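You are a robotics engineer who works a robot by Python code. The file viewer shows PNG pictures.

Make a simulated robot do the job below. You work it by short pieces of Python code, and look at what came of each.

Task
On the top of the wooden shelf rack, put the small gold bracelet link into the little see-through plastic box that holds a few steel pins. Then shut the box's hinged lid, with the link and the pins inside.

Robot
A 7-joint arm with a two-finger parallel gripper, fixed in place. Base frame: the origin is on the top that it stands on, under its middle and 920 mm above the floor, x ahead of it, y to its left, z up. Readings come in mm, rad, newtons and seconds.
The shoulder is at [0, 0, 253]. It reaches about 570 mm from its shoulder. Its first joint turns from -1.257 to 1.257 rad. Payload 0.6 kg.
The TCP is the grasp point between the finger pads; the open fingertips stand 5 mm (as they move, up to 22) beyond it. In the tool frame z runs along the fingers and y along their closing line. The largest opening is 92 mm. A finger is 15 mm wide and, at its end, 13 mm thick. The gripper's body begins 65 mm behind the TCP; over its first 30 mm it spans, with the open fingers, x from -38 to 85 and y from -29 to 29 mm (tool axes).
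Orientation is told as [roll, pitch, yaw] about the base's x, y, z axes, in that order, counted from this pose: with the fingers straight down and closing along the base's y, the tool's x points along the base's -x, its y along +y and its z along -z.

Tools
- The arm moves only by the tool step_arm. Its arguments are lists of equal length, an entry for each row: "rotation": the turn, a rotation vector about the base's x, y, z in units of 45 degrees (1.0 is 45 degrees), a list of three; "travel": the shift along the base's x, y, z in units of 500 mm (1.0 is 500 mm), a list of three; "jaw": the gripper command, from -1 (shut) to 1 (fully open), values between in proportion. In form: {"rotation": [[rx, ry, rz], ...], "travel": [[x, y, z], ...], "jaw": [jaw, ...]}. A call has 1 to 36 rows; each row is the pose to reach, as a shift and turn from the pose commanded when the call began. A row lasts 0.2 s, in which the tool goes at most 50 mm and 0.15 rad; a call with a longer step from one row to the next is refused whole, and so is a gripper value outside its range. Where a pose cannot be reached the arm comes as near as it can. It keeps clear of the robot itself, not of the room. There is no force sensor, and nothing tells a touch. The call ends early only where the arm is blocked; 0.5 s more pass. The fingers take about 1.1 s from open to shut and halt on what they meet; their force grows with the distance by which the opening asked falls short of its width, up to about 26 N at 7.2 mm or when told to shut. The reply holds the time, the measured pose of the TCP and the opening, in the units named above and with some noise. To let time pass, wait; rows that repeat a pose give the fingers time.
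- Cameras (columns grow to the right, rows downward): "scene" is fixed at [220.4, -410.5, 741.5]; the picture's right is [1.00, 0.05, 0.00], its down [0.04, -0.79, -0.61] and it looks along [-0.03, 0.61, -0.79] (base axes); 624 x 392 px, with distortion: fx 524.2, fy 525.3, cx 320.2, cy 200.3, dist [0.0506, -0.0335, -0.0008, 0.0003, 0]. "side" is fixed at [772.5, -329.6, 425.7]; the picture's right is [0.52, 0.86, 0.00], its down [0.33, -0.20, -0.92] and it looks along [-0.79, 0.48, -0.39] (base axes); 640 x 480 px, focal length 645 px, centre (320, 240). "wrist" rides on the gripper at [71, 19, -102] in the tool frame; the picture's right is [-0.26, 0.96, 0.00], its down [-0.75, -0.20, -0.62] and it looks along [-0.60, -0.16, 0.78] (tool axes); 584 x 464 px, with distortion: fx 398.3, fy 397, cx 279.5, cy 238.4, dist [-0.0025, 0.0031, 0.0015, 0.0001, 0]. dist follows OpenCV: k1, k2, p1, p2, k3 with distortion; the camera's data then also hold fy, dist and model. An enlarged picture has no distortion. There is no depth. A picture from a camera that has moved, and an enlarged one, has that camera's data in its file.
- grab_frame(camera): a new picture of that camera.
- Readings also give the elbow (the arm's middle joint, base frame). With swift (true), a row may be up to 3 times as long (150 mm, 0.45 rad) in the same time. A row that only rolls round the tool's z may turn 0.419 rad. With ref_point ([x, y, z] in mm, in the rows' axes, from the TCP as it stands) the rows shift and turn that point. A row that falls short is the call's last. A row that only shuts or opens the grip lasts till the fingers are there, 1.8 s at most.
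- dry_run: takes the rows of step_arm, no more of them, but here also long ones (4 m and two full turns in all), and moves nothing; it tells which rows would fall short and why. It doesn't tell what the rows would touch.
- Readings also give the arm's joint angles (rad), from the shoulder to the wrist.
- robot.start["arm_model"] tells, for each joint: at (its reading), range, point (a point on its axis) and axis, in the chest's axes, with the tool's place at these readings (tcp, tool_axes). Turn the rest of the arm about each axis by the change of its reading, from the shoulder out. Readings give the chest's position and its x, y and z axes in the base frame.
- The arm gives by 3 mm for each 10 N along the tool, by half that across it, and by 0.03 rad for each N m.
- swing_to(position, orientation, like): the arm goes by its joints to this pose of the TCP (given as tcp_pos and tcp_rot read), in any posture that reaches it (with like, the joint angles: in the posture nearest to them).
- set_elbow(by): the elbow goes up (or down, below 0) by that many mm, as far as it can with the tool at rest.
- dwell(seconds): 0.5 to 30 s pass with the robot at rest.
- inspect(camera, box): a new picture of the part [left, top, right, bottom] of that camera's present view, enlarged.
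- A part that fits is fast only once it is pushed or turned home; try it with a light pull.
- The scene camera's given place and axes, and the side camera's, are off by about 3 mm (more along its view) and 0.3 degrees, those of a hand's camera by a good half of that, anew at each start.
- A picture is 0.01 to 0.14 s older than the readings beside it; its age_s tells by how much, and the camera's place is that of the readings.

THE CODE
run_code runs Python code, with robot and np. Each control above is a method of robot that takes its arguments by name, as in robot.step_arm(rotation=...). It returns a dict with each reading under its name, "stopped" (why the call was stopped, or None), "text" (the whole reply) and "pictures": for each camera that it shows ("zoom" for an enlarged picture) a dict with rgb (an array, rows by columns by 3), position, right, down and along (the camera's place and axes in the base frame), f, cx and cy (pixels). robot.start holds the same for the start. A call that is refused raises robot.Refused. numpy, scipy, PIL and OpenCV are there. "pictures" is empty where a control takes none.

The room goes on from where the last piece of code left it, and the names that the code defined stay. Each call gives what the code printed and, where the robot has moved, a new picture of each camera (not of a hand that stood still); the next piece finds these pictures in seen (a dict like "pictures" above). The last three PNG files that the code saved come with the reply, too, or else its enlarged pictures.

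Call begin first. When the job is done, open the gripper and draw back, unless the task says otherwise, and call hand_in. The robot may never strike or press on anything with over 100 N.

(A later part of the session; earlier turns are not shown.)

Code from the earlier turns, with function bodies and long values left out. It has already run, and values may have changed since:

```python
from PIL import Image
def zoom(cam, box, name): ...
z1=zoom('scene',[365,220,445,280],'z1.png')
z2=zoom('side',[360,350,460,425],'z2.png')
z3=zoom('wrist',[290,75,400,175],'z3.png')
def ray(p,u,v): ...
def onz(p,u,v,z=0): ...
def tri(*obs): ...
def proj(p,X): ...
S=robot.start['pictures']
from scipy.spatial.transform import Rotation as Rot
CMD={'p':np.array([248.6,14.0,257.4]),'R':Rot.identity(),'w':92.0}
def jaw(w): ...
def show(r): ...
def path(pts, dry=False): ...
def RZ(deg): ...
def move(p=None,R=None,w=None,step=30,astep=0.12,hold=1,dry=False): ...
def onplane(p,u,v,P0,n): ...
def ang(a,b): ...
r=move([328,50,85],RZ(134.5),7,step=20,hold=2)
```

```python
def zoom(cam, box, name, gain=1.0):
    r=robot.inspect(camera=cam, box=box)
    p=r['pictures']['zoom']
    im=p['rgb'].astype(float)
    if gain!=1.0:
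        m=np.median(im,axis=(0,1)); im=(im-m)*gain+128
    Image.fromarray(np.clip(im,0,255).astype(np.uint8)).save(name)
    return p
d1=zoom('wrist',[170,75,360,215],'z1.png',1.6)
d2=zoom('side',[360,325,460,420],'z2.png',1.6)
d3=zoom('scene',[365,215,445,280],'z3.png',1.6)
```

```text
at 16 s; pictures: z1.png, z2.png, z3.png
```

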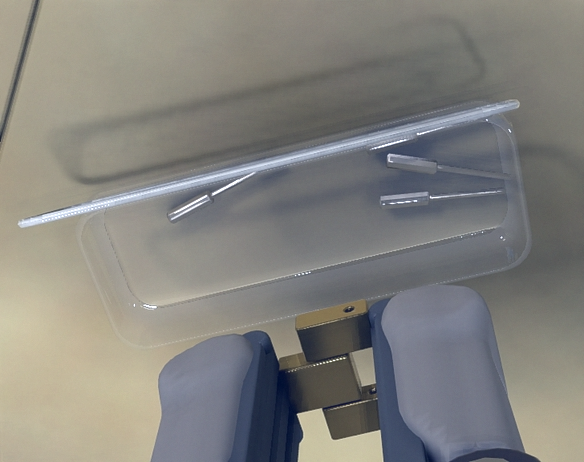

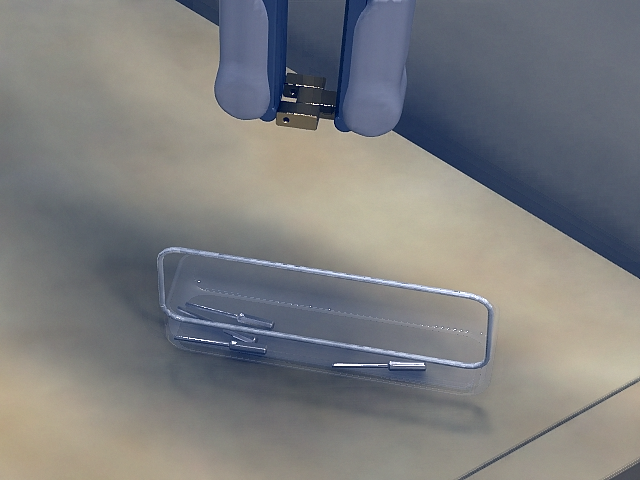

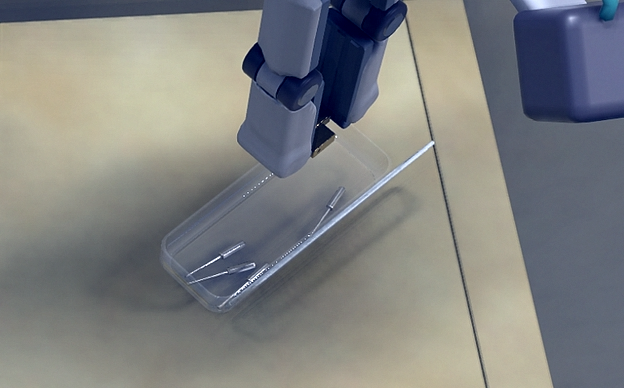

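```python
th=np.radians(44.5);U=np.array([np.cos(th),np.sin(th),0]);V=np.array([-np.sin(th),np.cos(th),0]);O=np.array([328,54,0.])
def B(X): X=np.array(X)-O; return np.array([X@U,X@V,X[2]])
def W(u,v,z): return O+u*U+v*V+np.array([0,0,z])
def tb(*o): X,e=tri(*o); return B(X),e
print('single head',tb((d1,190,208),(z3,348,251)),tb((d1,190,208),(d3,337,197)),B(onz(d1,190,208,2.7)))
print('single tip',tb((d1,256,173),(z3,277,231)),B(onz(d1,256,173,2)))
print('far head end',tb((d1,381,202),(z3,249,151)),B(onz(d1,381,202,2.7)))
print('far tip',tb((d1,503,191),(z3,178,86)),B(onz(d1,503,191,2.)))
print('mid head end',tb((d1,388,160),(z3,217,173)),B(onz(d1,388,160,2.7)))
for z in (11,12,13):
  print('rim z',z,[B(onz(d1,*uv,z)) for uv in [(80,232),(114,330),(150,346),(505,270),(531,235),(519,140)]])
print('floor',[B(onz(d1,*uv,1.2)) for uv in [(105,222),(132,295),(160,306),(495,228),(506,205),(497,140)]])
for z in (11,12,13):
  print('rim z3',z,[B(onz(z3,*uv,z)) for uv in [(133,135),(180,58),(225,50),(458,205),(468,245),(425,315)]])
print('rim scene',[B(onz(d3,*uv,12)) for uv in [(162,248),(170,232),(196,300),(232,308),(389,165),(355,128)]])
print('lid ends',[B(onz(d1,*uv,34)) for uv in [(20,224),(519,104)]])
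print('lid',[B(x) for x in ([317.78,17.68,35.3],[364.88,63.86,34.52],[311.87,22.93,14.42],[359.35,69.31,13.37])])
print('TCP',B(r['tcp_pos']))
print('link corner',tb((d1,368,311),(d2,277,116)),tb((d1,296,329),(d2,317,118)))
```

```text
single head (array([15.77, -2.5 ,  9.15]), [0.2, 0.2]) (array([15.19, -5.78,  8.66]), [3.3, 3.3]) [17.5   0.13  2.7 ]
single tip (array([ 2.66, -5.9 ,  9.44]), [1.9, 1.9]) [ 5.82 -2.38  2.  ]
far head end (array([-12.81,   4.16,   8.84]), [0.5, 0.5]) [-11.87   7.04   2.7 ]
far tip (array([-31.28,   7.52,   8.02]), [0.7, 0.7]) [-30.77  10.58   2.  ]
mid head end (array([-15.65,  -2.33,   9.45]), [0.7, 0.7]) [-14.55   0.67   2.7 ]
rim z 11 [array([33.03, -3.88, 11.  ]), array([34.3 , 13.39, 11.  ]), array([29.74, 17.7 , 11.  ]), array([-28.51,  19.37,  11.  ]), array([-33.4,  14.6,  11. ]), array([-34.17,  -0.61,  11.  ])]
rim z 12 [array([32.69, -4.28, 12.  ]), array([33.96, 12.9 , 12.  ]), array([29.42, 17.18, 12.  ]), array([-28.49,  18.85,  12.  ]), array([-33.35,  14.1 ,  12.  ]), array([-34.12,  -1.03,  12.  ])]
rim z 13 [array([32.35, -4.67, 13.  ]), array([33.61, 12.4 , 13.  ]), array([29.1 , 16.66, 13.  ]), array([-28.48,  18.32,  13.  ]), array([-33.31,  13.6 ,  13.  ]), array([-34.08,  -1.44,  13.  ])]
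floor [array([31.81, -0.57,  1.2 ]), array([32.34, 12.8 ,  1.2 ]), array([28.54, 15.96,  1.2 ]), array([-28.42,  16.8 ,   1.2 ]), array([-30.83,  13.38,   1.2 ]), array([-31.37,   2.56,   1.2 ])]
rim z3 11 [array([-34.99,  -4.12,  11.  ]), array([-35.32,  12.48,  11.  ]), array([-28.9 ,  17.93,  11.  ]), array([27.72, 16.48, 11.  ]), array([34.72, 11.04, 11.  ]), array([36.8, -5.1, 11. ])]
rim z3 12 [array([-35.23,  -3.84,  12.  ]), array([-35.57,  12.71,  12.  ]), array([-29.17,  18.14,  12.  ]), array([27.29, 16.7 , 12.  ]), array([34.27, 11.27, 12.  ]), array([36.34, -4.82, 12.  ])]
rim z3 13 [array([-35.48,  -3.57,  13.  ]), array([-35.82,  12.93,  13.  ]), array([-29.44,  18.35,  13.  ]), array([26.86, 16.91, 13.  ]), array([33.82, 11.5 , 13.  ]), array([35.89, -4.55, 13.  ])]
rim scene [array([-35.33,  10.15,  12.  ]), array([-30.1 ,  12.24,  12.  ]), array([-40.16,  -7.2 ,  12.  ]), array([-34.77, -15.3 ,  12.  ]), array([ 30.34, -12.88,  12.  ]), array([32.44,  1.57, 12.  ])]
lid ends [array([ 32.42, -16.09,  34.  ]), array([-33.86, -14.65,  34.  ])]
lid [array([-32.75, -18.74,  35.3 ]), array([ 33.22, -18.82,  34.52]), array([-33.28, -10.86,  14.42]), array([ 33.09, -11.05,  13.37])]
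TCP [-5.5  -1.46 84.2 ]
link corner (array([-12.27,  -7.97,  64.46]), [0.1, 0.1]) (array([-4.12, -8.44, 65.54]), [0.0, 0.0])
at 16 s; pictures: none, as the robot has not moved
```

```python
off=CMD['p']-np.array(r['tcp_pos']);print(off)
r=move(W(-2.2,4.4,70)+off,None,7,step=10,hold=0)
r=move(W(-2.2,4.4,42)+off,None,7,step=8,hold=2)
print(B(r['tcp_pos']))
d1=zoom('wrist',[140,90,400,270],'z1.png',1.6)
d2=zoom('side',[360,335,460,420],'z2.png',1.6)
d3=zoom('scene',[365,215,445,280],'z3.png',1.6)
```

```text
[2.9 0.9 0.8]
t 17.2 pos [324.3, 55.9, 70.3] rot [0.001, 0.001, 2.349] w 11.7 stopped None | cmd [326.25  56.5   70.8 ] [0.0, 0.0, 2.347] 7
t 18.5 pos [324.9, 57.0, 44.1] rot [0.001, 0.001, 2.349] w 11.7 stopped None | cmd [326.25  56.5   42.8 ] [0.0, 0.0, 2.347] 7
[-0.11  4.31 44.1 ]
at 19 s; pictures: scene, wrist, side, z1.png, z2.png, z3.png
```

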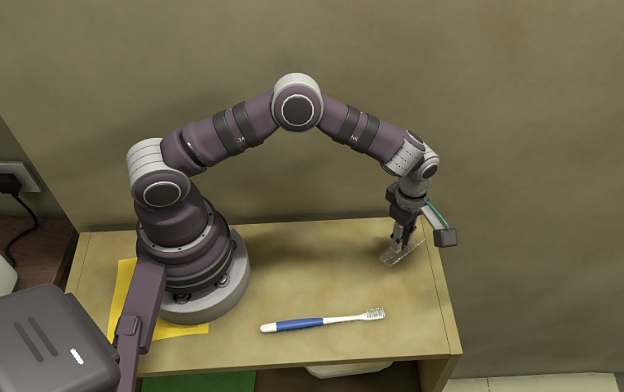

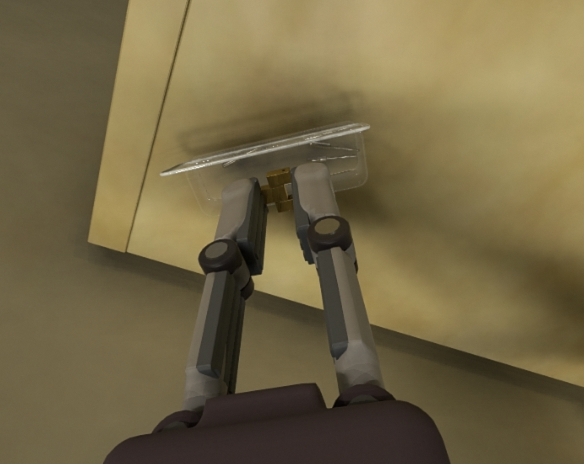

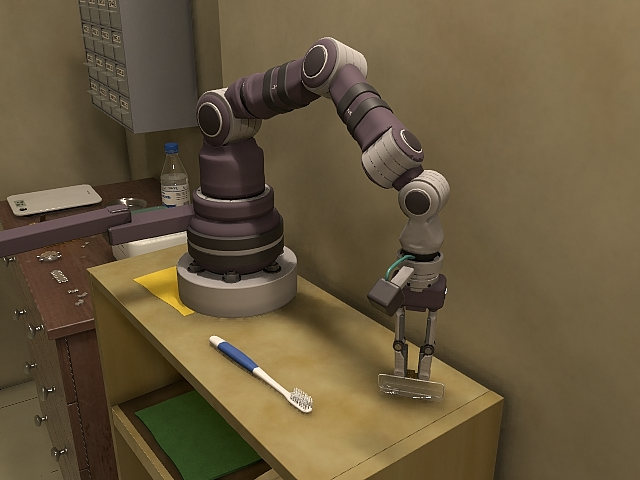

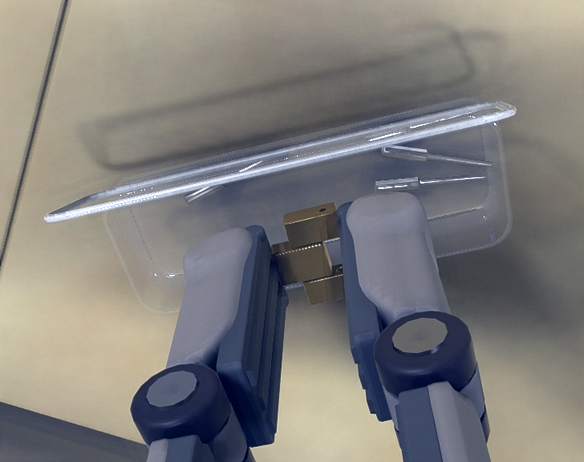

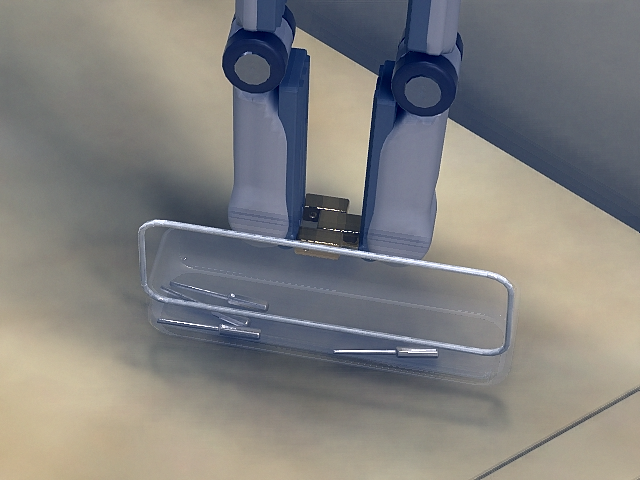

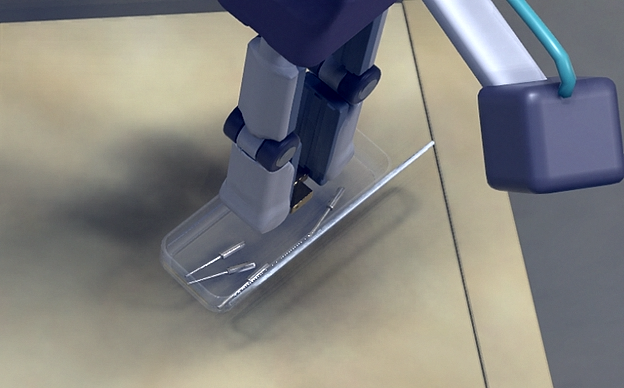

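```python
print('rim',[B(onz(d1,*uv,12)) for uv in [(104,215),(134,295),(160,311),(485,249),(511,220),(500,128)]])
print('floor',[B(onz(d1,*uv,1.2)) for uv in [(140,262),(160,276),(478,206),(489,185)]])
print('link top',[B(onz(d1,*uv,26.7)) for uv in [(284,225),(336,213),(310,305),(275,255),(282,284)]])
print('pins',B(onz(d1,376,185,2.7)),B(onz(d1,486,179,2.2)),B(onz(d1,262,164,2.2)),B(onz(d1,187,199,2.7)))
print('pins tri',tb((d1,376,185),(d2,267,308)),tb((d1,486,179),(d2,172,284)),tb((d1,262,164),(d2,335,351)),tb((d1,187,199),(d2,438,353)))
print('lid top tri',tb((d1,47,218),(d2,510,282)),tb((d1,514,111),(d2,144,224)))
```

```text
rim [array([33.77, -2.68, 12.  ]), array([35.11, 13.76, 12.  ]), array([31.89, 18.27, 12.  ]), array([-27.05,  20.69,  12.  ]), array([-32.11,  16.18,  12.  ]), array([-32.54,  -0.72,  12.  ])]
floor [array([35.58, 13.47,  1.2 ]), array([33.08, 17.4 ,  1.2 ]), array([-27.76,  18.36,   1.2 ]), array([-30.28,  14.71,   1.2 ])]
link top [array([ 2.41, -0.92, 26.7 ]), array([-5.65, -0.85, 26.7 ]), array([ 2.49, 14.25, 26.7 ]), array([ 5.23,  3.78, 26.7 ]), array([ 5.7 ,  9.19, 26.7 ])]
pins [-11.     8.68   2.7 ] [-29.86  12.85   2.2 ] [ 7.23 -0.17  2.2 ] [21.99  2.57  2.7 ]
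pins tri (array([-11.71,   9.37,   0.86]), [0.8, 0.8]) (array([-30.98,  14.19,  -0.47]), [0.9, 0.9]) (array([ 4.54, -1.39,  2.24]), [2.8, 2.8]) (array([21.7 ,  2.87,  1.27]), [0.7, 0.7])
lid top tri (array([ 34.01, -13.46,  30.76]), [0.4, 0.4]) (array([-33.58, -11.48,  30.15]), [0.7, 0.7])
at 19 s; pictures: none, as the robot has not moved
```

```python
p=CMD['p']-1.2*U
r=move([p[0],p[1],27.0],None,7,step=4,hold=2)
print(B(r['tcp_pos']))
d1=zoom('wrist',[140,110,400,290],'z1.png',1.6)
d2=zoom('side',[360,335,460,420],'z2.png',1.6)
d3=zoom('scene',[365,215,445,280],'z3.png',1.6)
```

```text
t 19.8 pos [326.7, 57.9, 26.8] rot [0.001, 0.003, 2.349] w 11.7 stopped None | cmd [325.39  55.66  27.  ] [0.0, 0.0, 2.347] 7
[ 1.81  3.69 26.8 ]
at 20 s; pictures: scene, wrist, side, z1.png, z2.png, z3.png
```

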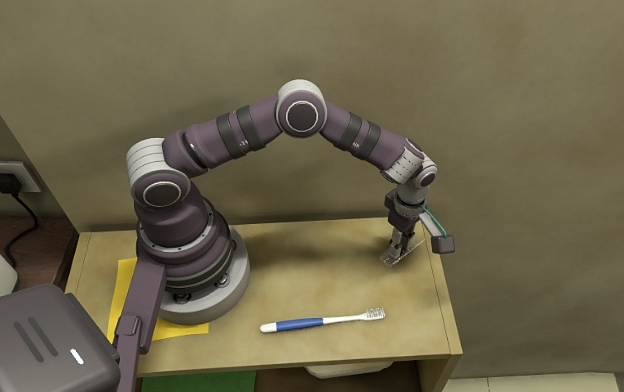

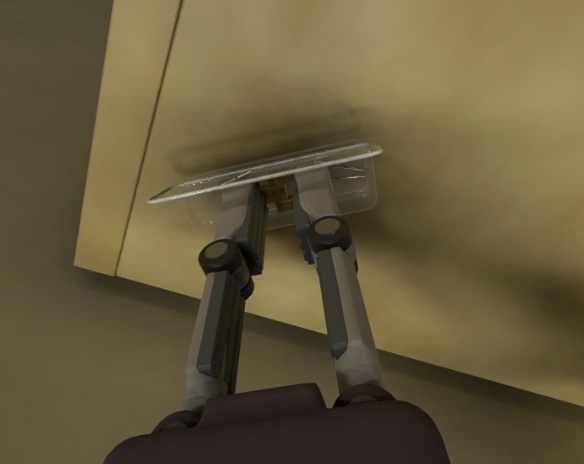

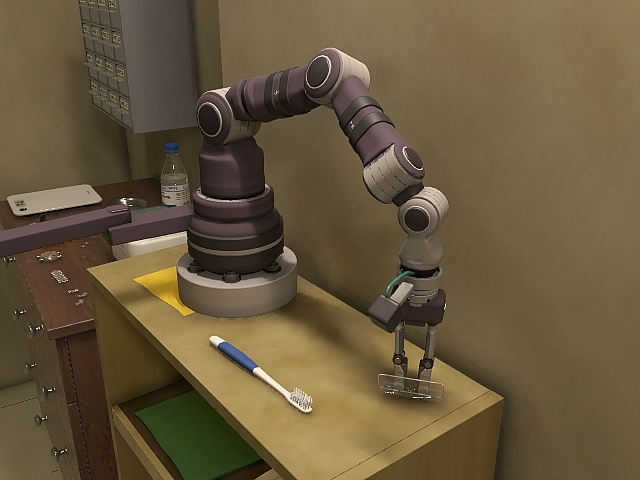

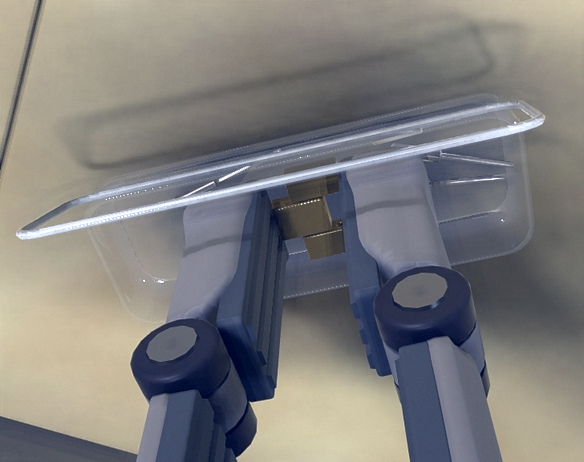

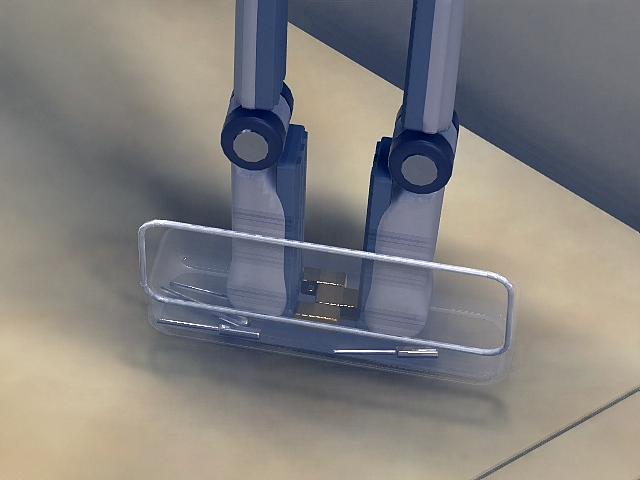

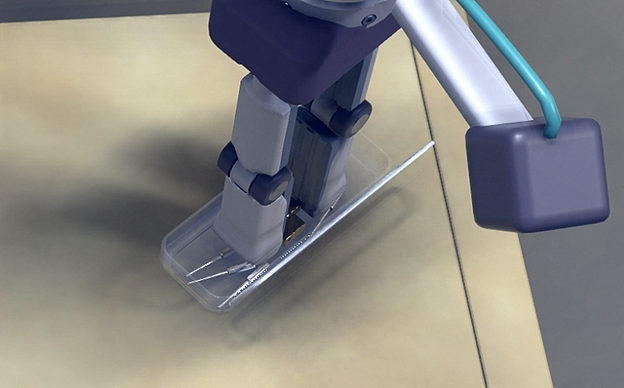

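```python
r=move(None,None,17,hold=3)
e2=zoom('side',[360,335,460,420],'z1.png',1.6)
p=CMD['p']
r=move([p[0],p[1],45],None,17,step=5,hold=0)
r=move([p[0],p[1],80],None,17,step=15,hold=2)
d1=zoom('wrist',[170,75,360,215],'z2.png',1.6)
d2=zoom('side',[360,335,460,420],'z3.png',1.6)
```

```text
t 21.0 pos [326.6, 57.9, 26.7] rot [0.001, 0.003, 2.349] w 16.3 stopped None | cmd [325.39  55.66  27.  ] [0.0, 0.0, 2.347] 17
t 22.4 pos [325.3, 57.6, 43.5] rot [0.001, 0.001, 2.349] w 16.3 stopped None | cmd [325.39  55.66  45.  ] [0.0, 0.0, 2.347] 17
t 23.6 pos [325.5, 56.7, 81.0] rot [0.001, 0.003, 2.349] w 16.3 stopped None | cmd [325.39  55.66  80.  ] [0.0, 0.0, 2.347] 17
at 24 s; pictures: scene, wrist, side, z1.png, z2.png, z3.png
```

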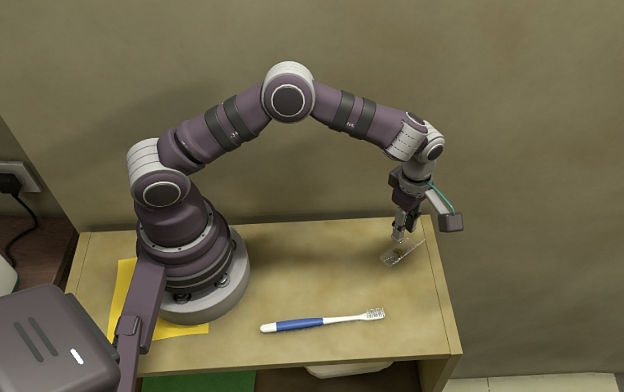

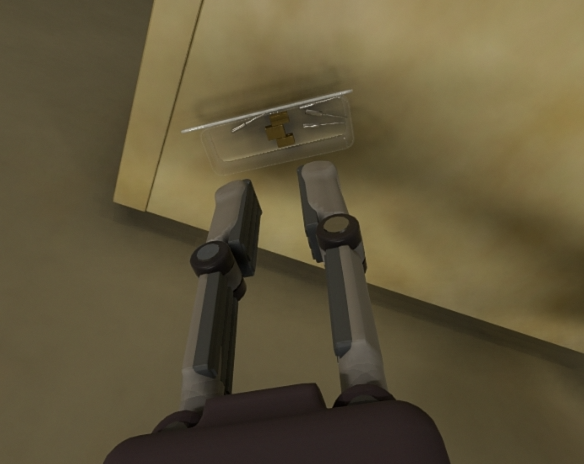

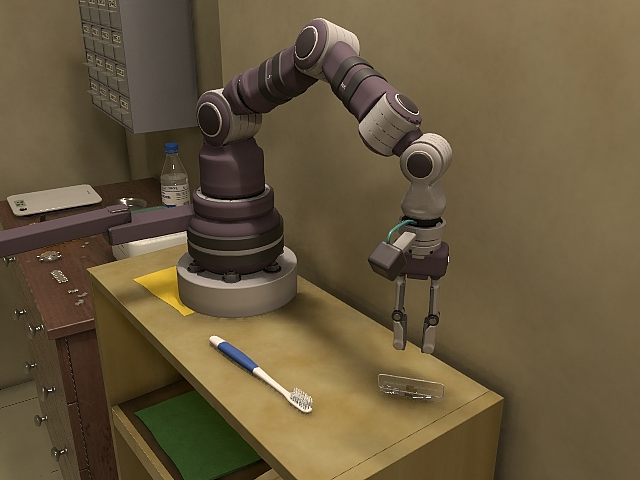

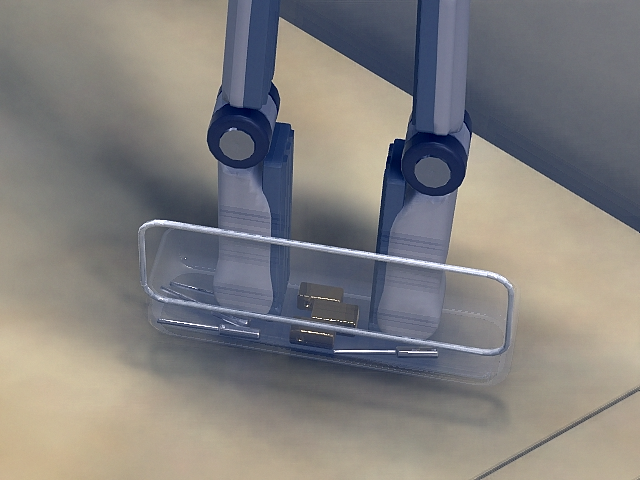

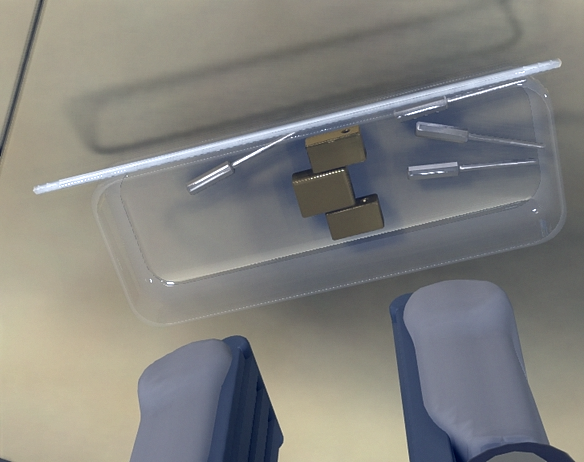

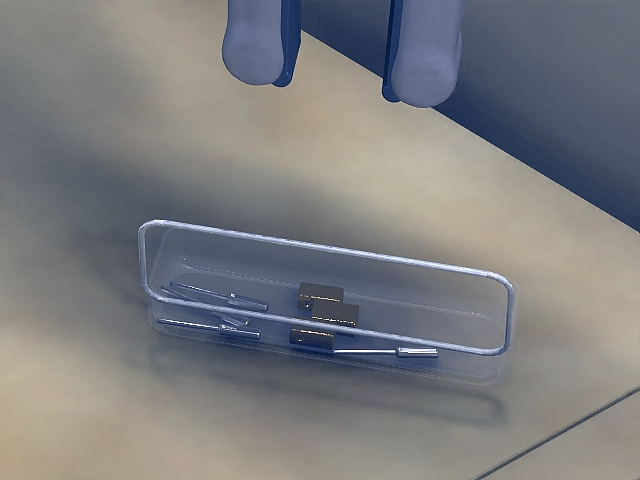

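```python
print(B(CMD['p']))
r=move(W(0,-33,80),None,17,step=15,hold=1)
r=move(W(0,-33,48),None,17,step=8,hold=2)
print(B(r['tcp_pos']))
d1=zoom('wrist',[140,130,420,330],'z1.png',1.6)
d2=zoom('side',[360,335,460,420],'z2.png',1.6)
d3=zoom('scene',[365,215,445,280],'z3.png',1.6)
```

```text
[-0.7   3.01 80.  ]
t 24.9 pos [351.6, 32.0, 81.2] rot [0.001, 0.001, 2.349] w 16.3 stopped None | cmd [351.13  30.46  80.  ] [0.0, 0.0, 2.347] 17
t 26.2 pos [349.1, 30.8, 48.4] rot [0.001, 0.003, 2.349] w 16.3 stopped None | cmd [351.13  30.46  48.  ] [0.0, 0.0, 2.347] 17
[ -1.21 -31.34  48.4 ]
at 26 s; pictures: scene, wrist, side, z1.png, z2.png, z3.png
```

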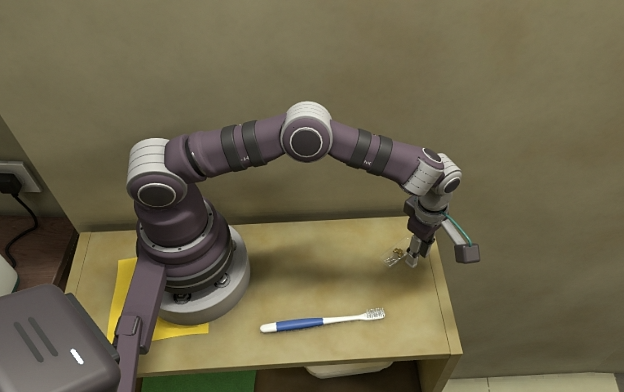

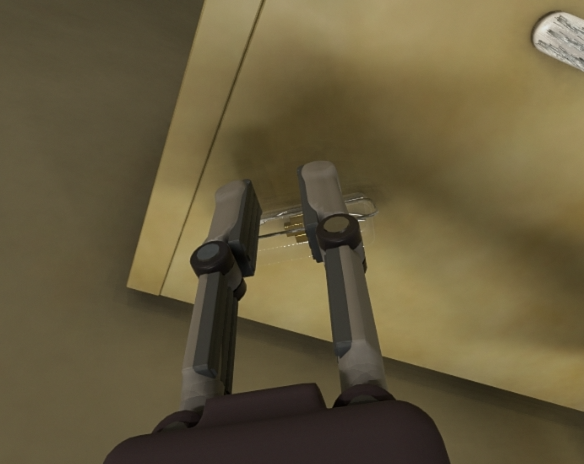

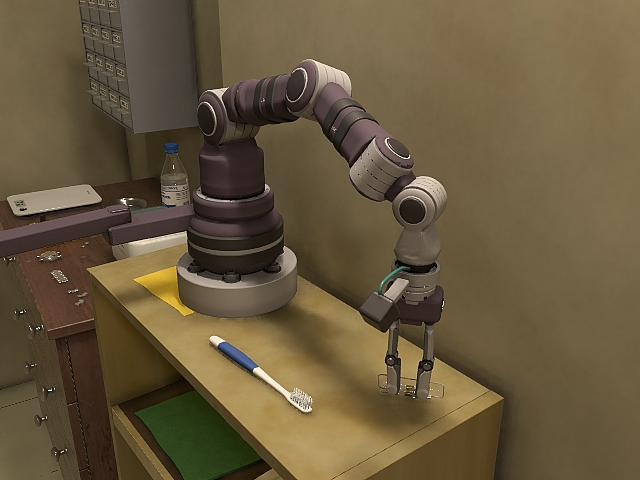

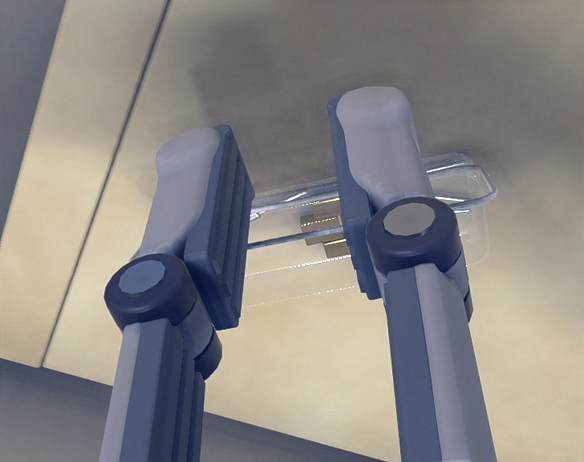

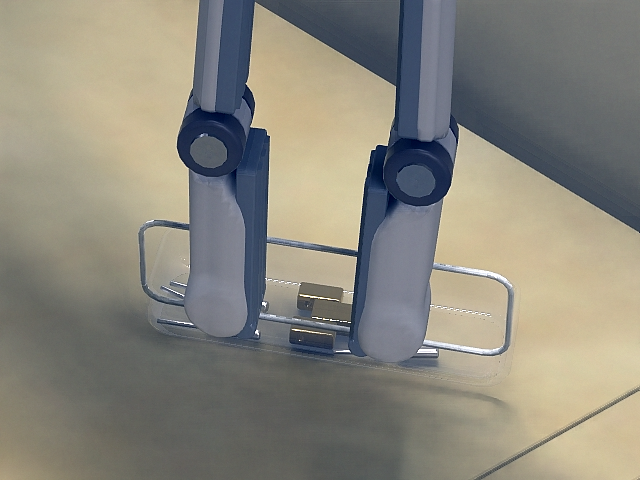

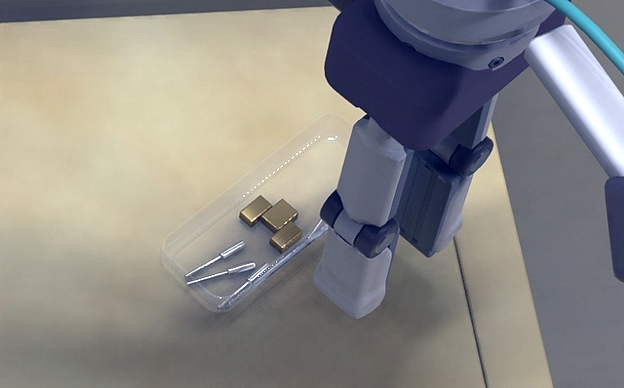

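```python
print('lid top-left',tb((d1,493,196),(d2,144,224)))
print('lid bot-left',tb((d1,475,168),(d2,148,293)))
print('pad -u near corner',tb((d1,333,102),(d2,255,333)))
print('pad +u near corner',tb((d1,226,130),(d2,356,350)))
print('pad +u far corner',tb((d1,251,194),(d2,358,318)))
# scene+side for lid
print('lid top-right sc+side',tb((z1,443,123),(z2,535,220)))
print('link mid', tb((d3,281,211),(d2,335,310)))
```

```text
lid top-left (array([-33.  , -14.97,  32.64]), [0.8, 0.8])
lid bot-left (array([-32.67,  -7.04,  11.82]), [0.9, 0.9])
pad -u near corner (array([ -9.66, -37.07,  28.06]), [0.0, 0.0])
pad +u near corner (array([  8.72, -36.49,  27.46]), [0.3, 0.3])
pad +u far corner (array([  8.37, -21.43,  24.27]), [1.3, 1.3])
lid top-right sc+side (array([ 32.36, -22.82,  35.82]), [2.1, 2.1])
link mid (array([ 0.38, -1.27,  8.84]), [1.4, 1.4])
at 26 s; pictures: none, as the robot has not moved
```

```python
def look(g=1.6):
    global d1,d2,d3
    d1=zoom('wrist',[140,120,420,320],'z1.png',g)
    d2=zoom('side',[360,335,460,420],'z2.png',g)
    d3=zoom('scene',[365,215,445,280],'z3.png',g)
r=move(W(0,-19.5,49),None,17,step=1.5,hold=2)
print(B(r['tcp_pos']))
look()
```

```text
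t 28.6 pos [341.4, 42.2, 49.1] rot [0.001, 0.003, 2.349] w 16.3 stopped None | cmd [341.67  40.09  49.  ] [0.0, 0.0, 2.347] 17
[  1.29 -17.81  49.1 ]
at 29 s; pictures: scene, wrist, side, z1.png, z2.png, z3.png
```

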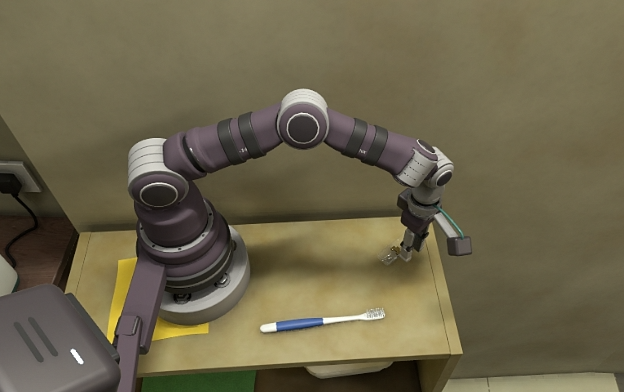

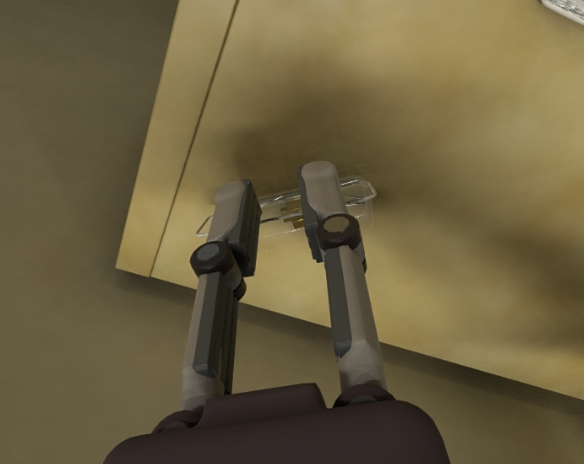

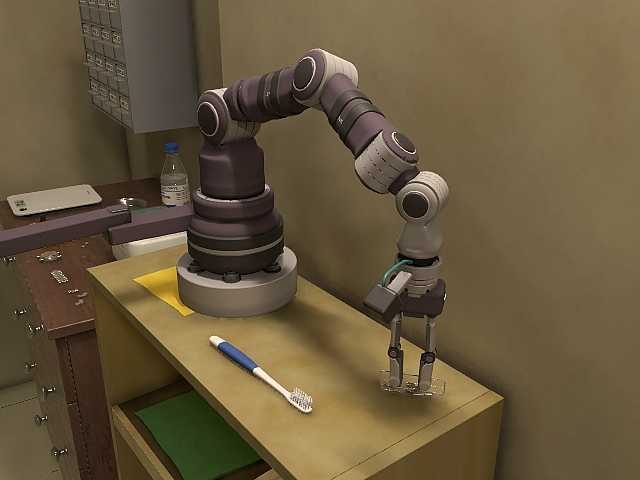

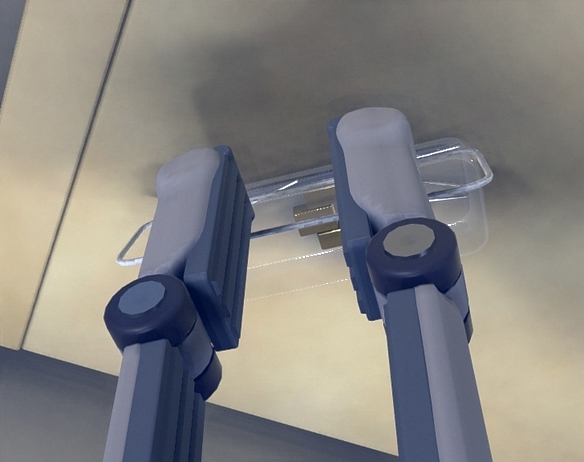

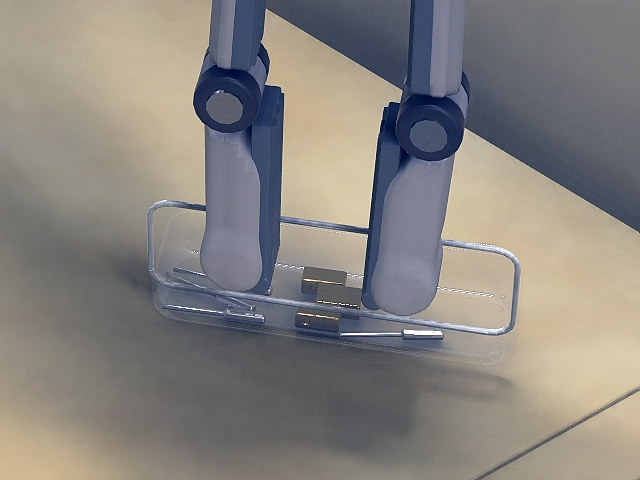

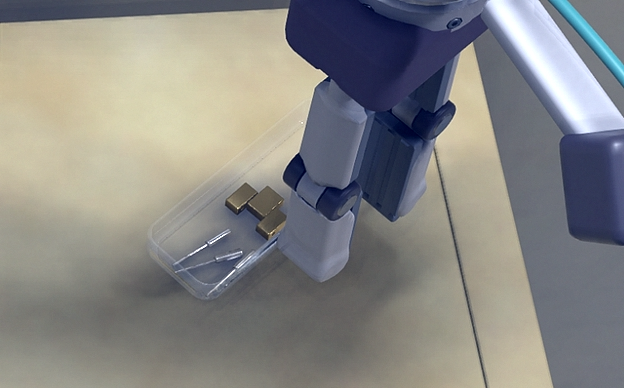

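```python
r=move(W(0,-26,49),None,17,step=4,hold=0)
r=move(W(0,-26,80),None,17,step=15,hold=0)
r=move(W(0,-8,80),None,17,step=15,hold=1)
for uv in [(470,377),(540,375),(615,373)]: print('scene floor/wall',onz(S['scene'],*uv,-920))
def RT(tilt,yaw=134.5):  # tilt>0: hand leans to +v (closing direction of the lid)
    return Rot.from_rotvec(-np.radians(tilt)*U)*RZ(yaw)
print(RT(10).apply([0,0,1])@V)
for t in (-12,-16,-20,-25):
    print(t); move(W(0,-8,34),RT(t),80,step=400,astep=3,hold=0,dry=True) if False else None
    Rr=RT(t);p=W(0,-8,22)+Rr.apply([0,0,14])
    rr=robot.dry_run(rotation=[((Rr*CMD['R'].inv()).as_rotvec()/(np.pi/4)).tolist()],travel=[((p-CMD['p'])/500).tolist()],jaw=[0.5]);print(rr['text'])
d1=zoom('wrist',[160,90,380,250],'z1.png',1.6)
d2=zoom('side',[360,335,460,420],'z2.png',1.6)
d3=zoom('scene',[365,215,445,280],'z3.png',1.6)
```

```text
t 29.4 pos [345.9, 36.0, 49.5] rot [0.001, 0.001, 2.349] w 16.3 stopped None | cmd [346.22  35.46  49.  ] [0.0, 0.0, 2.347] 17
t 30.6 pos [345.6, 35.9, 79.5] rot [0.001, 0.003, 2.349] w 16.3 stopped None | cmd [346.22  35.46  80.  ] [0.0, 0.0, 2.347] 17
t 31.5 pos [334.4, 48.1, 79.1] rot [0.0, 0.003, 2.347] w 16.3 stopped None | cmd [333.61  48.29  80.  ] [0.0, 0.0, 2.347] 17
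scene floor/wall [ 664.99  180.27 -920.  ]
scene floor/wall [ 884.82  198.67 -920.  ]
scene floor/wall [1119.83  218.02 -920.  ]
0.17364817766693033
-12
every row is in reach
-16
every row is in reach
-20
every row is in reach
-25
would fall short: row 1 (row 1: the arm is stretched; short by 9.0 mm and 0.087 rad; no clear posture reaches the last pose from here; it does with the tool turned by [-0.017, -0.244, -0.07] rad about the base axes)
at 32 s; pictures: scene, wrist, side, z1.png, z2.png, z3.png
```

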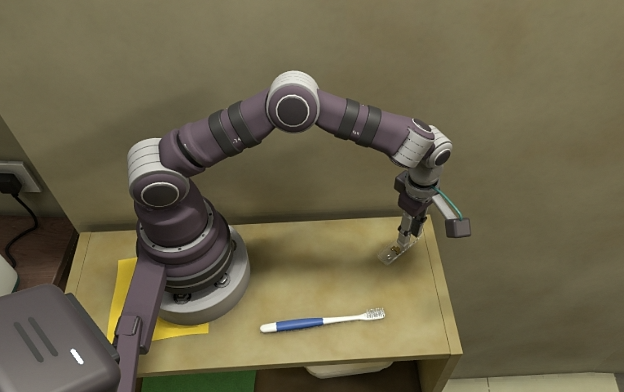

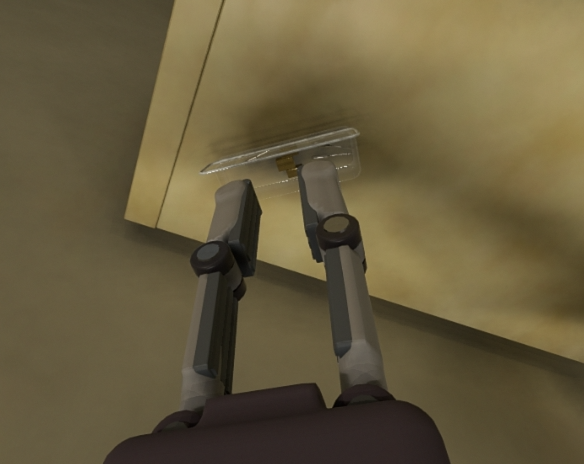

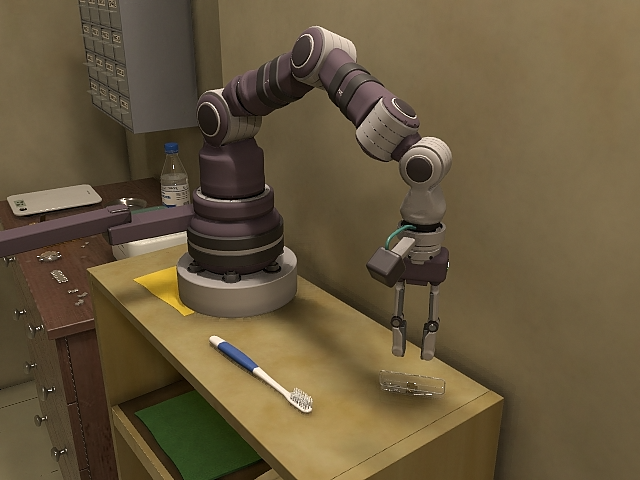

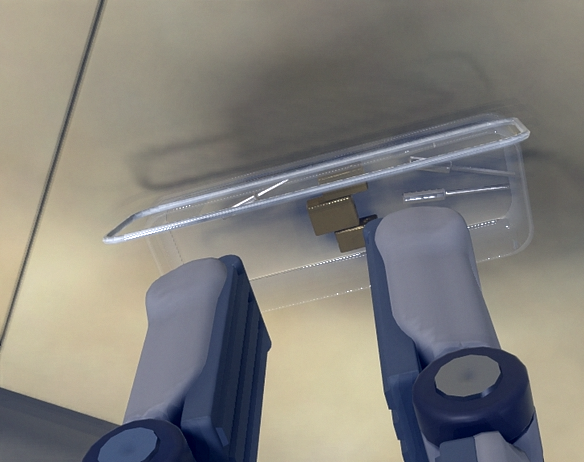

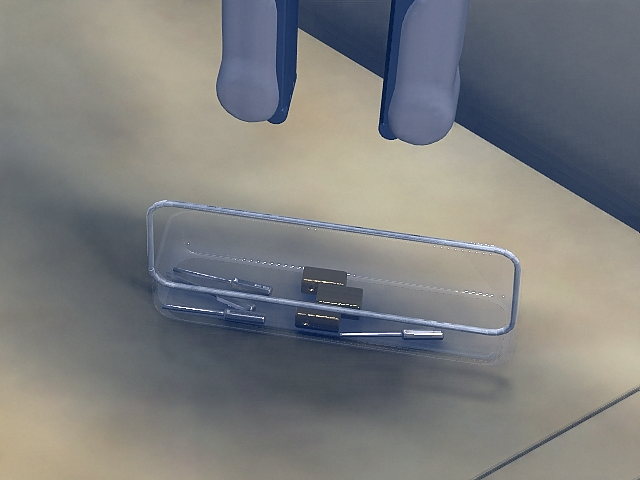

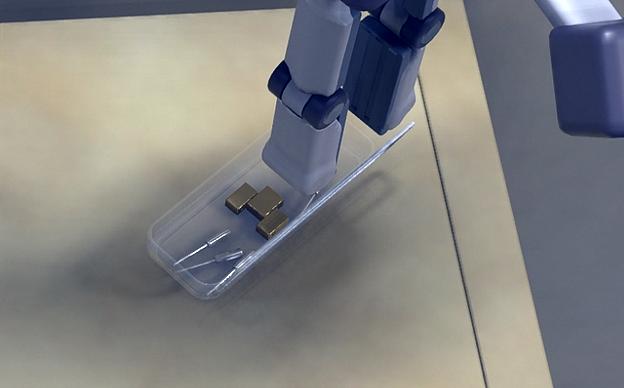

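```python
print('lid top-left',tb((d1,527,134),(d2,153,205)))
print('lid top-right',tb((d1,106,241),(d2,517,254)))
print('lid bot-left',tb((d1,513,121),(d2,154,279)))
print('lid bot-right',tb((d1,136,217),(d2,511,329)))
print('pad -u near corner',tb((d1,368,222),(d2,281,118)))
print('pad +u near corner',tb((d1,235,262),(d2,385,133)))
print(B(r['tcp_pos']),B(CMD['p']))
Rr=RT(-15)
r=move(W(0,-7,52)+Rr.apply([0,0,-12]),Rr,82,step=10,astep=0.06,hold=3)
print(r['text'])
d1=zoom('wrist',[60,70,500,330],'z1.png',1.6)
d2=zoom('side',[345,315,485,420],'z2.png',1.6)
d3=zoom('scene',[355,200,465,290],'z3.png',1.6)
```

```text
lid top-left (array([-32.82,  -8.16,  32.4 ]), [0.4, 0.4])
lid top-right (array([34.35, -7.89, 32.87]), [0.0, 0.0])
lid bot-left (array([-32.93,  -0.75,  10.63]), [0.5, 0.5])
lid bot-right (array([34.66, -1.08, 11.72]), [0.4, 0.4])
pad -u near corner (array([ -9.15, -14.65,  59.56]), [0.4, 0.4])
pad +u near corner (array([  9.47, -12.8 ,  58.23]), [0.3, 0.3])
[ 0.43 -8.69 79.1 ] [ 0. -8. 80.]
t 33.2 pos [329.0, 51.2, 40.0] rot [0.001, -0.266, 2.351] w 81.5 stopped None | cmd [330.73  51.22  40.41] [0.0, -0.262, 2.347] 82
time_s: 33.2
tcp_pos: [329.0, 51.2, 40.0]
tcp_rot: [0.001, -0.266, 2.351]
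width: 81.5
joint angles: [0.035, 1.353, -0.002, 0.651, -0.668, 1.272, -1.758]
elbow: [189.8, -5.1, 271.9]
joints allow a turn about the tool's z of: [6.109, -1.396]
chest position: [-0.5, 0.5, 253.1]
chest axes: [[1.0, 0.0, 0.0], [0.0, 1.0, 0.0], [0.0, 0.0, 1.0]]
at 33 s; pictures: scene, wrist, side, z1.png, z2.png, z3.png
```

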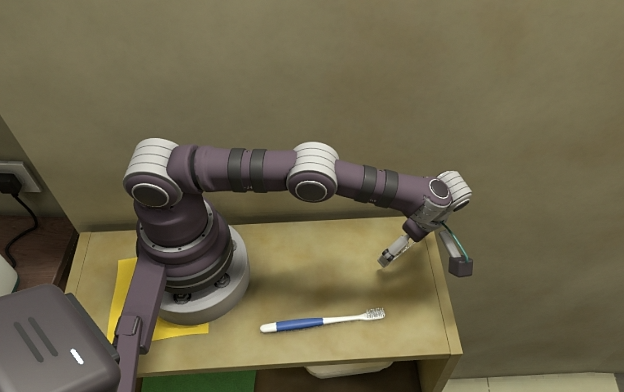

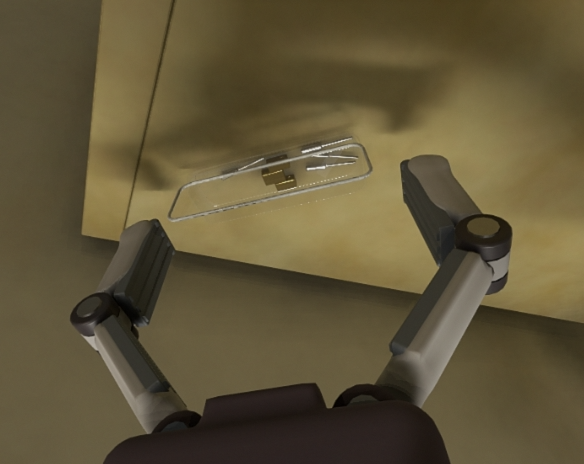

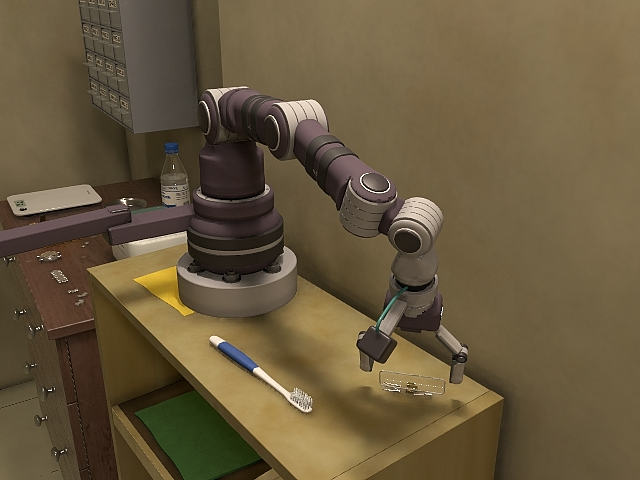

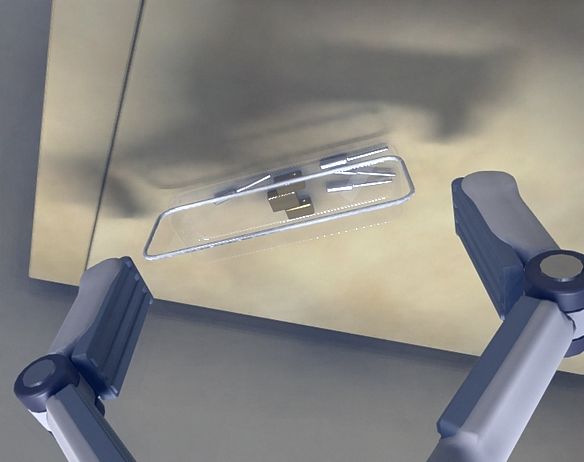

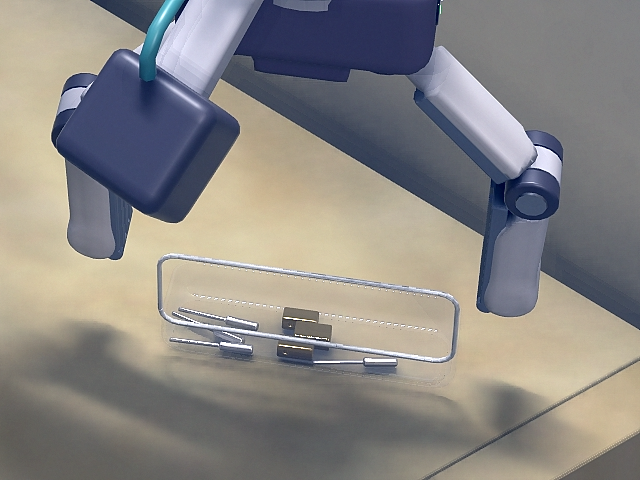

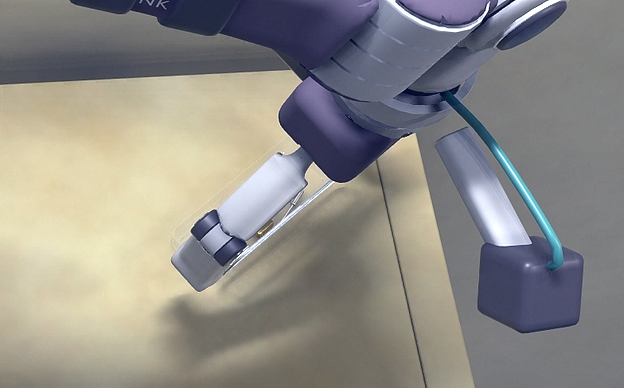

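```python
print('lid top-left',tb((d1,412,196),(d2,162,258)))
print('lid top-right',tb((d1,147,259),(d2,455,298)))
print('lid bot-left',tb((d1,399,158),(d2,164,316)))
print('lid bot-right',tb((d1,163,212),(d2,452,358)))
print('pad -u near corner',tb((d1,456,183),(d2,119,255)))
print('pad +u near corner',tb((d1,128,261),(d2,482,307)))
print(B(r['tcp_pos']),B(CMD['p']))
```

```text
lid top-left (array([-32.8 ,  -6.87,  31.43]), [0.6, 0.6])
lid top-right (array([34.07, -6.4 , 31.76]), [0.2, 0.2])
lid bot-left (array([-32.97,   0.26,  10.35]), [0.3, 0.3])
lid bot-right (array([34.24, -0.74, 10.84]), [0.3, 0.3])
pad -u near corner (array([-43.33,  -5.01,  29.04]), [0.5, 0.5])
pad +u near corner (array([40.25, -5.06, 29.6 ]), [0.3, 0.3])
[-1.25 -2.7  40.  ] [-0.   -3.89 40.41]
at 33 s; pictures: none, as the robot has not moved
```

```python
r=move(W(2,-8.7,32.8),RT(-15),82,step=3,hold=1)
r=move(None,None,74,hold=3)
def look2(g=1.6):
    global d1,d2,d3
    d1=zoom('wrist',[110,100,450,320],'z1.png',g)
    d2=zoom('side',[355,330,475,420],'z2.png',g)
    d3=zoom('scene',[360,215,450,285],'z3.png',g)
look2()
```

```text
t 34.4 pos [334.9, 49.3, 31.1] rot [0.0, -0.265, 2.353] w 81.5 stopped None | cmd [335.52  49.2   32.8 ] [0.0, -0.262, 2.347] 82
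t 35.8 pos [335.0, 49.2, 31.1] rot [0.0, -0.265, 2.341] w 73.4 stopped None | cmd [335.52  49.2   32.8 ] [0.0, -0.262, 2.347] 74
at 36 s; pictures: scene, wrist, side, z1.png, z2.png, z3.png
```

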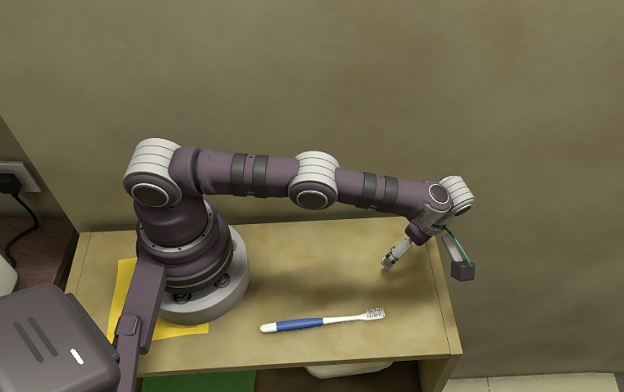

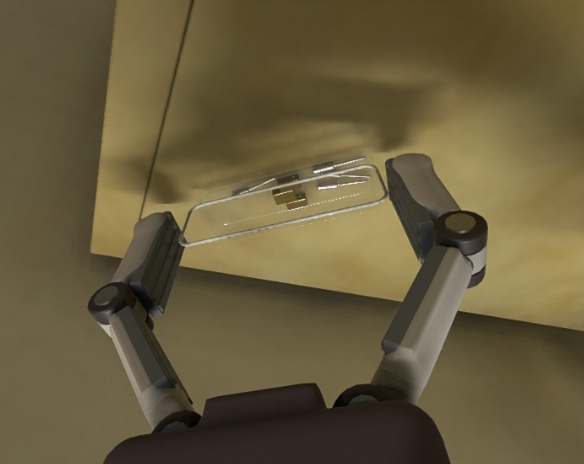

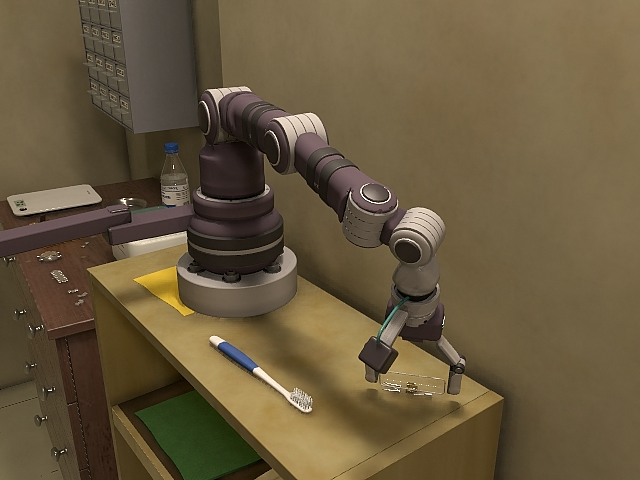

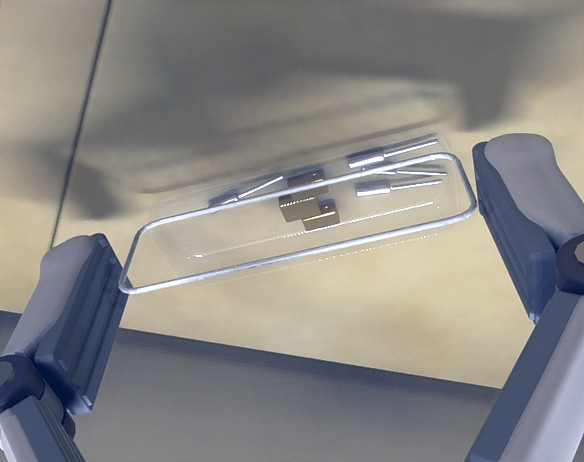

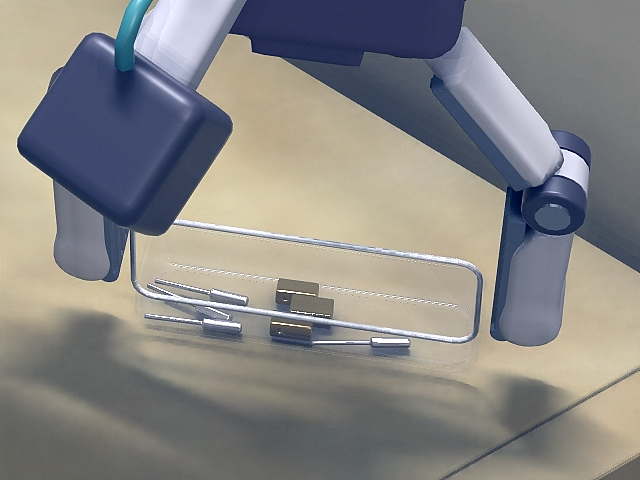

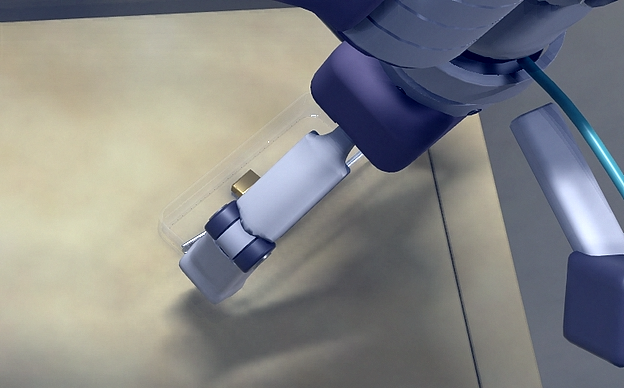

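```python
print('lid top-right',tb((d1,123,288),(d2,476,266)))
print('lid bot-left',tb((d1,455,157),(d2,137,289)))
print('lid bot-right',tb((d1,142,230),(d2,472,338)))
print('pad -u near corner',tb((d1,479,148),(d2,113,276)))
print('pad +u near corner',tb((d1,101,239),(d2,496,337)))
print(B(r['tcp_pos']),B(CMD['p']))
r=move(None,None,66,hold=3)
look2()
```

```text
lid top-right (array([33.74, -9.27, 33.69]), [0.2, 0.2])
lid bot-left (array([-33.03,   2.61,   8.63]), [0.8, 0.8])
lid bot-right (array([34.25, -2.77, 13.06]), [0.5, 0.5])
pad -u near corner (array([-36.39,  -7.71,  18.03]), [0.9, 0.9])
pad +u near corner (array([ 39.07, -10.3 ,  19.81]), [0.8, 0.8])
[ 1.63 -8.33 31.1 ] [ 2.  -8.7 32.8]
t 37.2 pos [335.0, 49.2, 31.1] rot [0.0, -0.265, 2.341] w 68.1 stopped None | cmd [335.52  49.2   32.8 ] [0.0, -0.262, 2.347] 66
at 37 s; pictures: scene, wrist, side, z1.png, z2.png, z3.png
```

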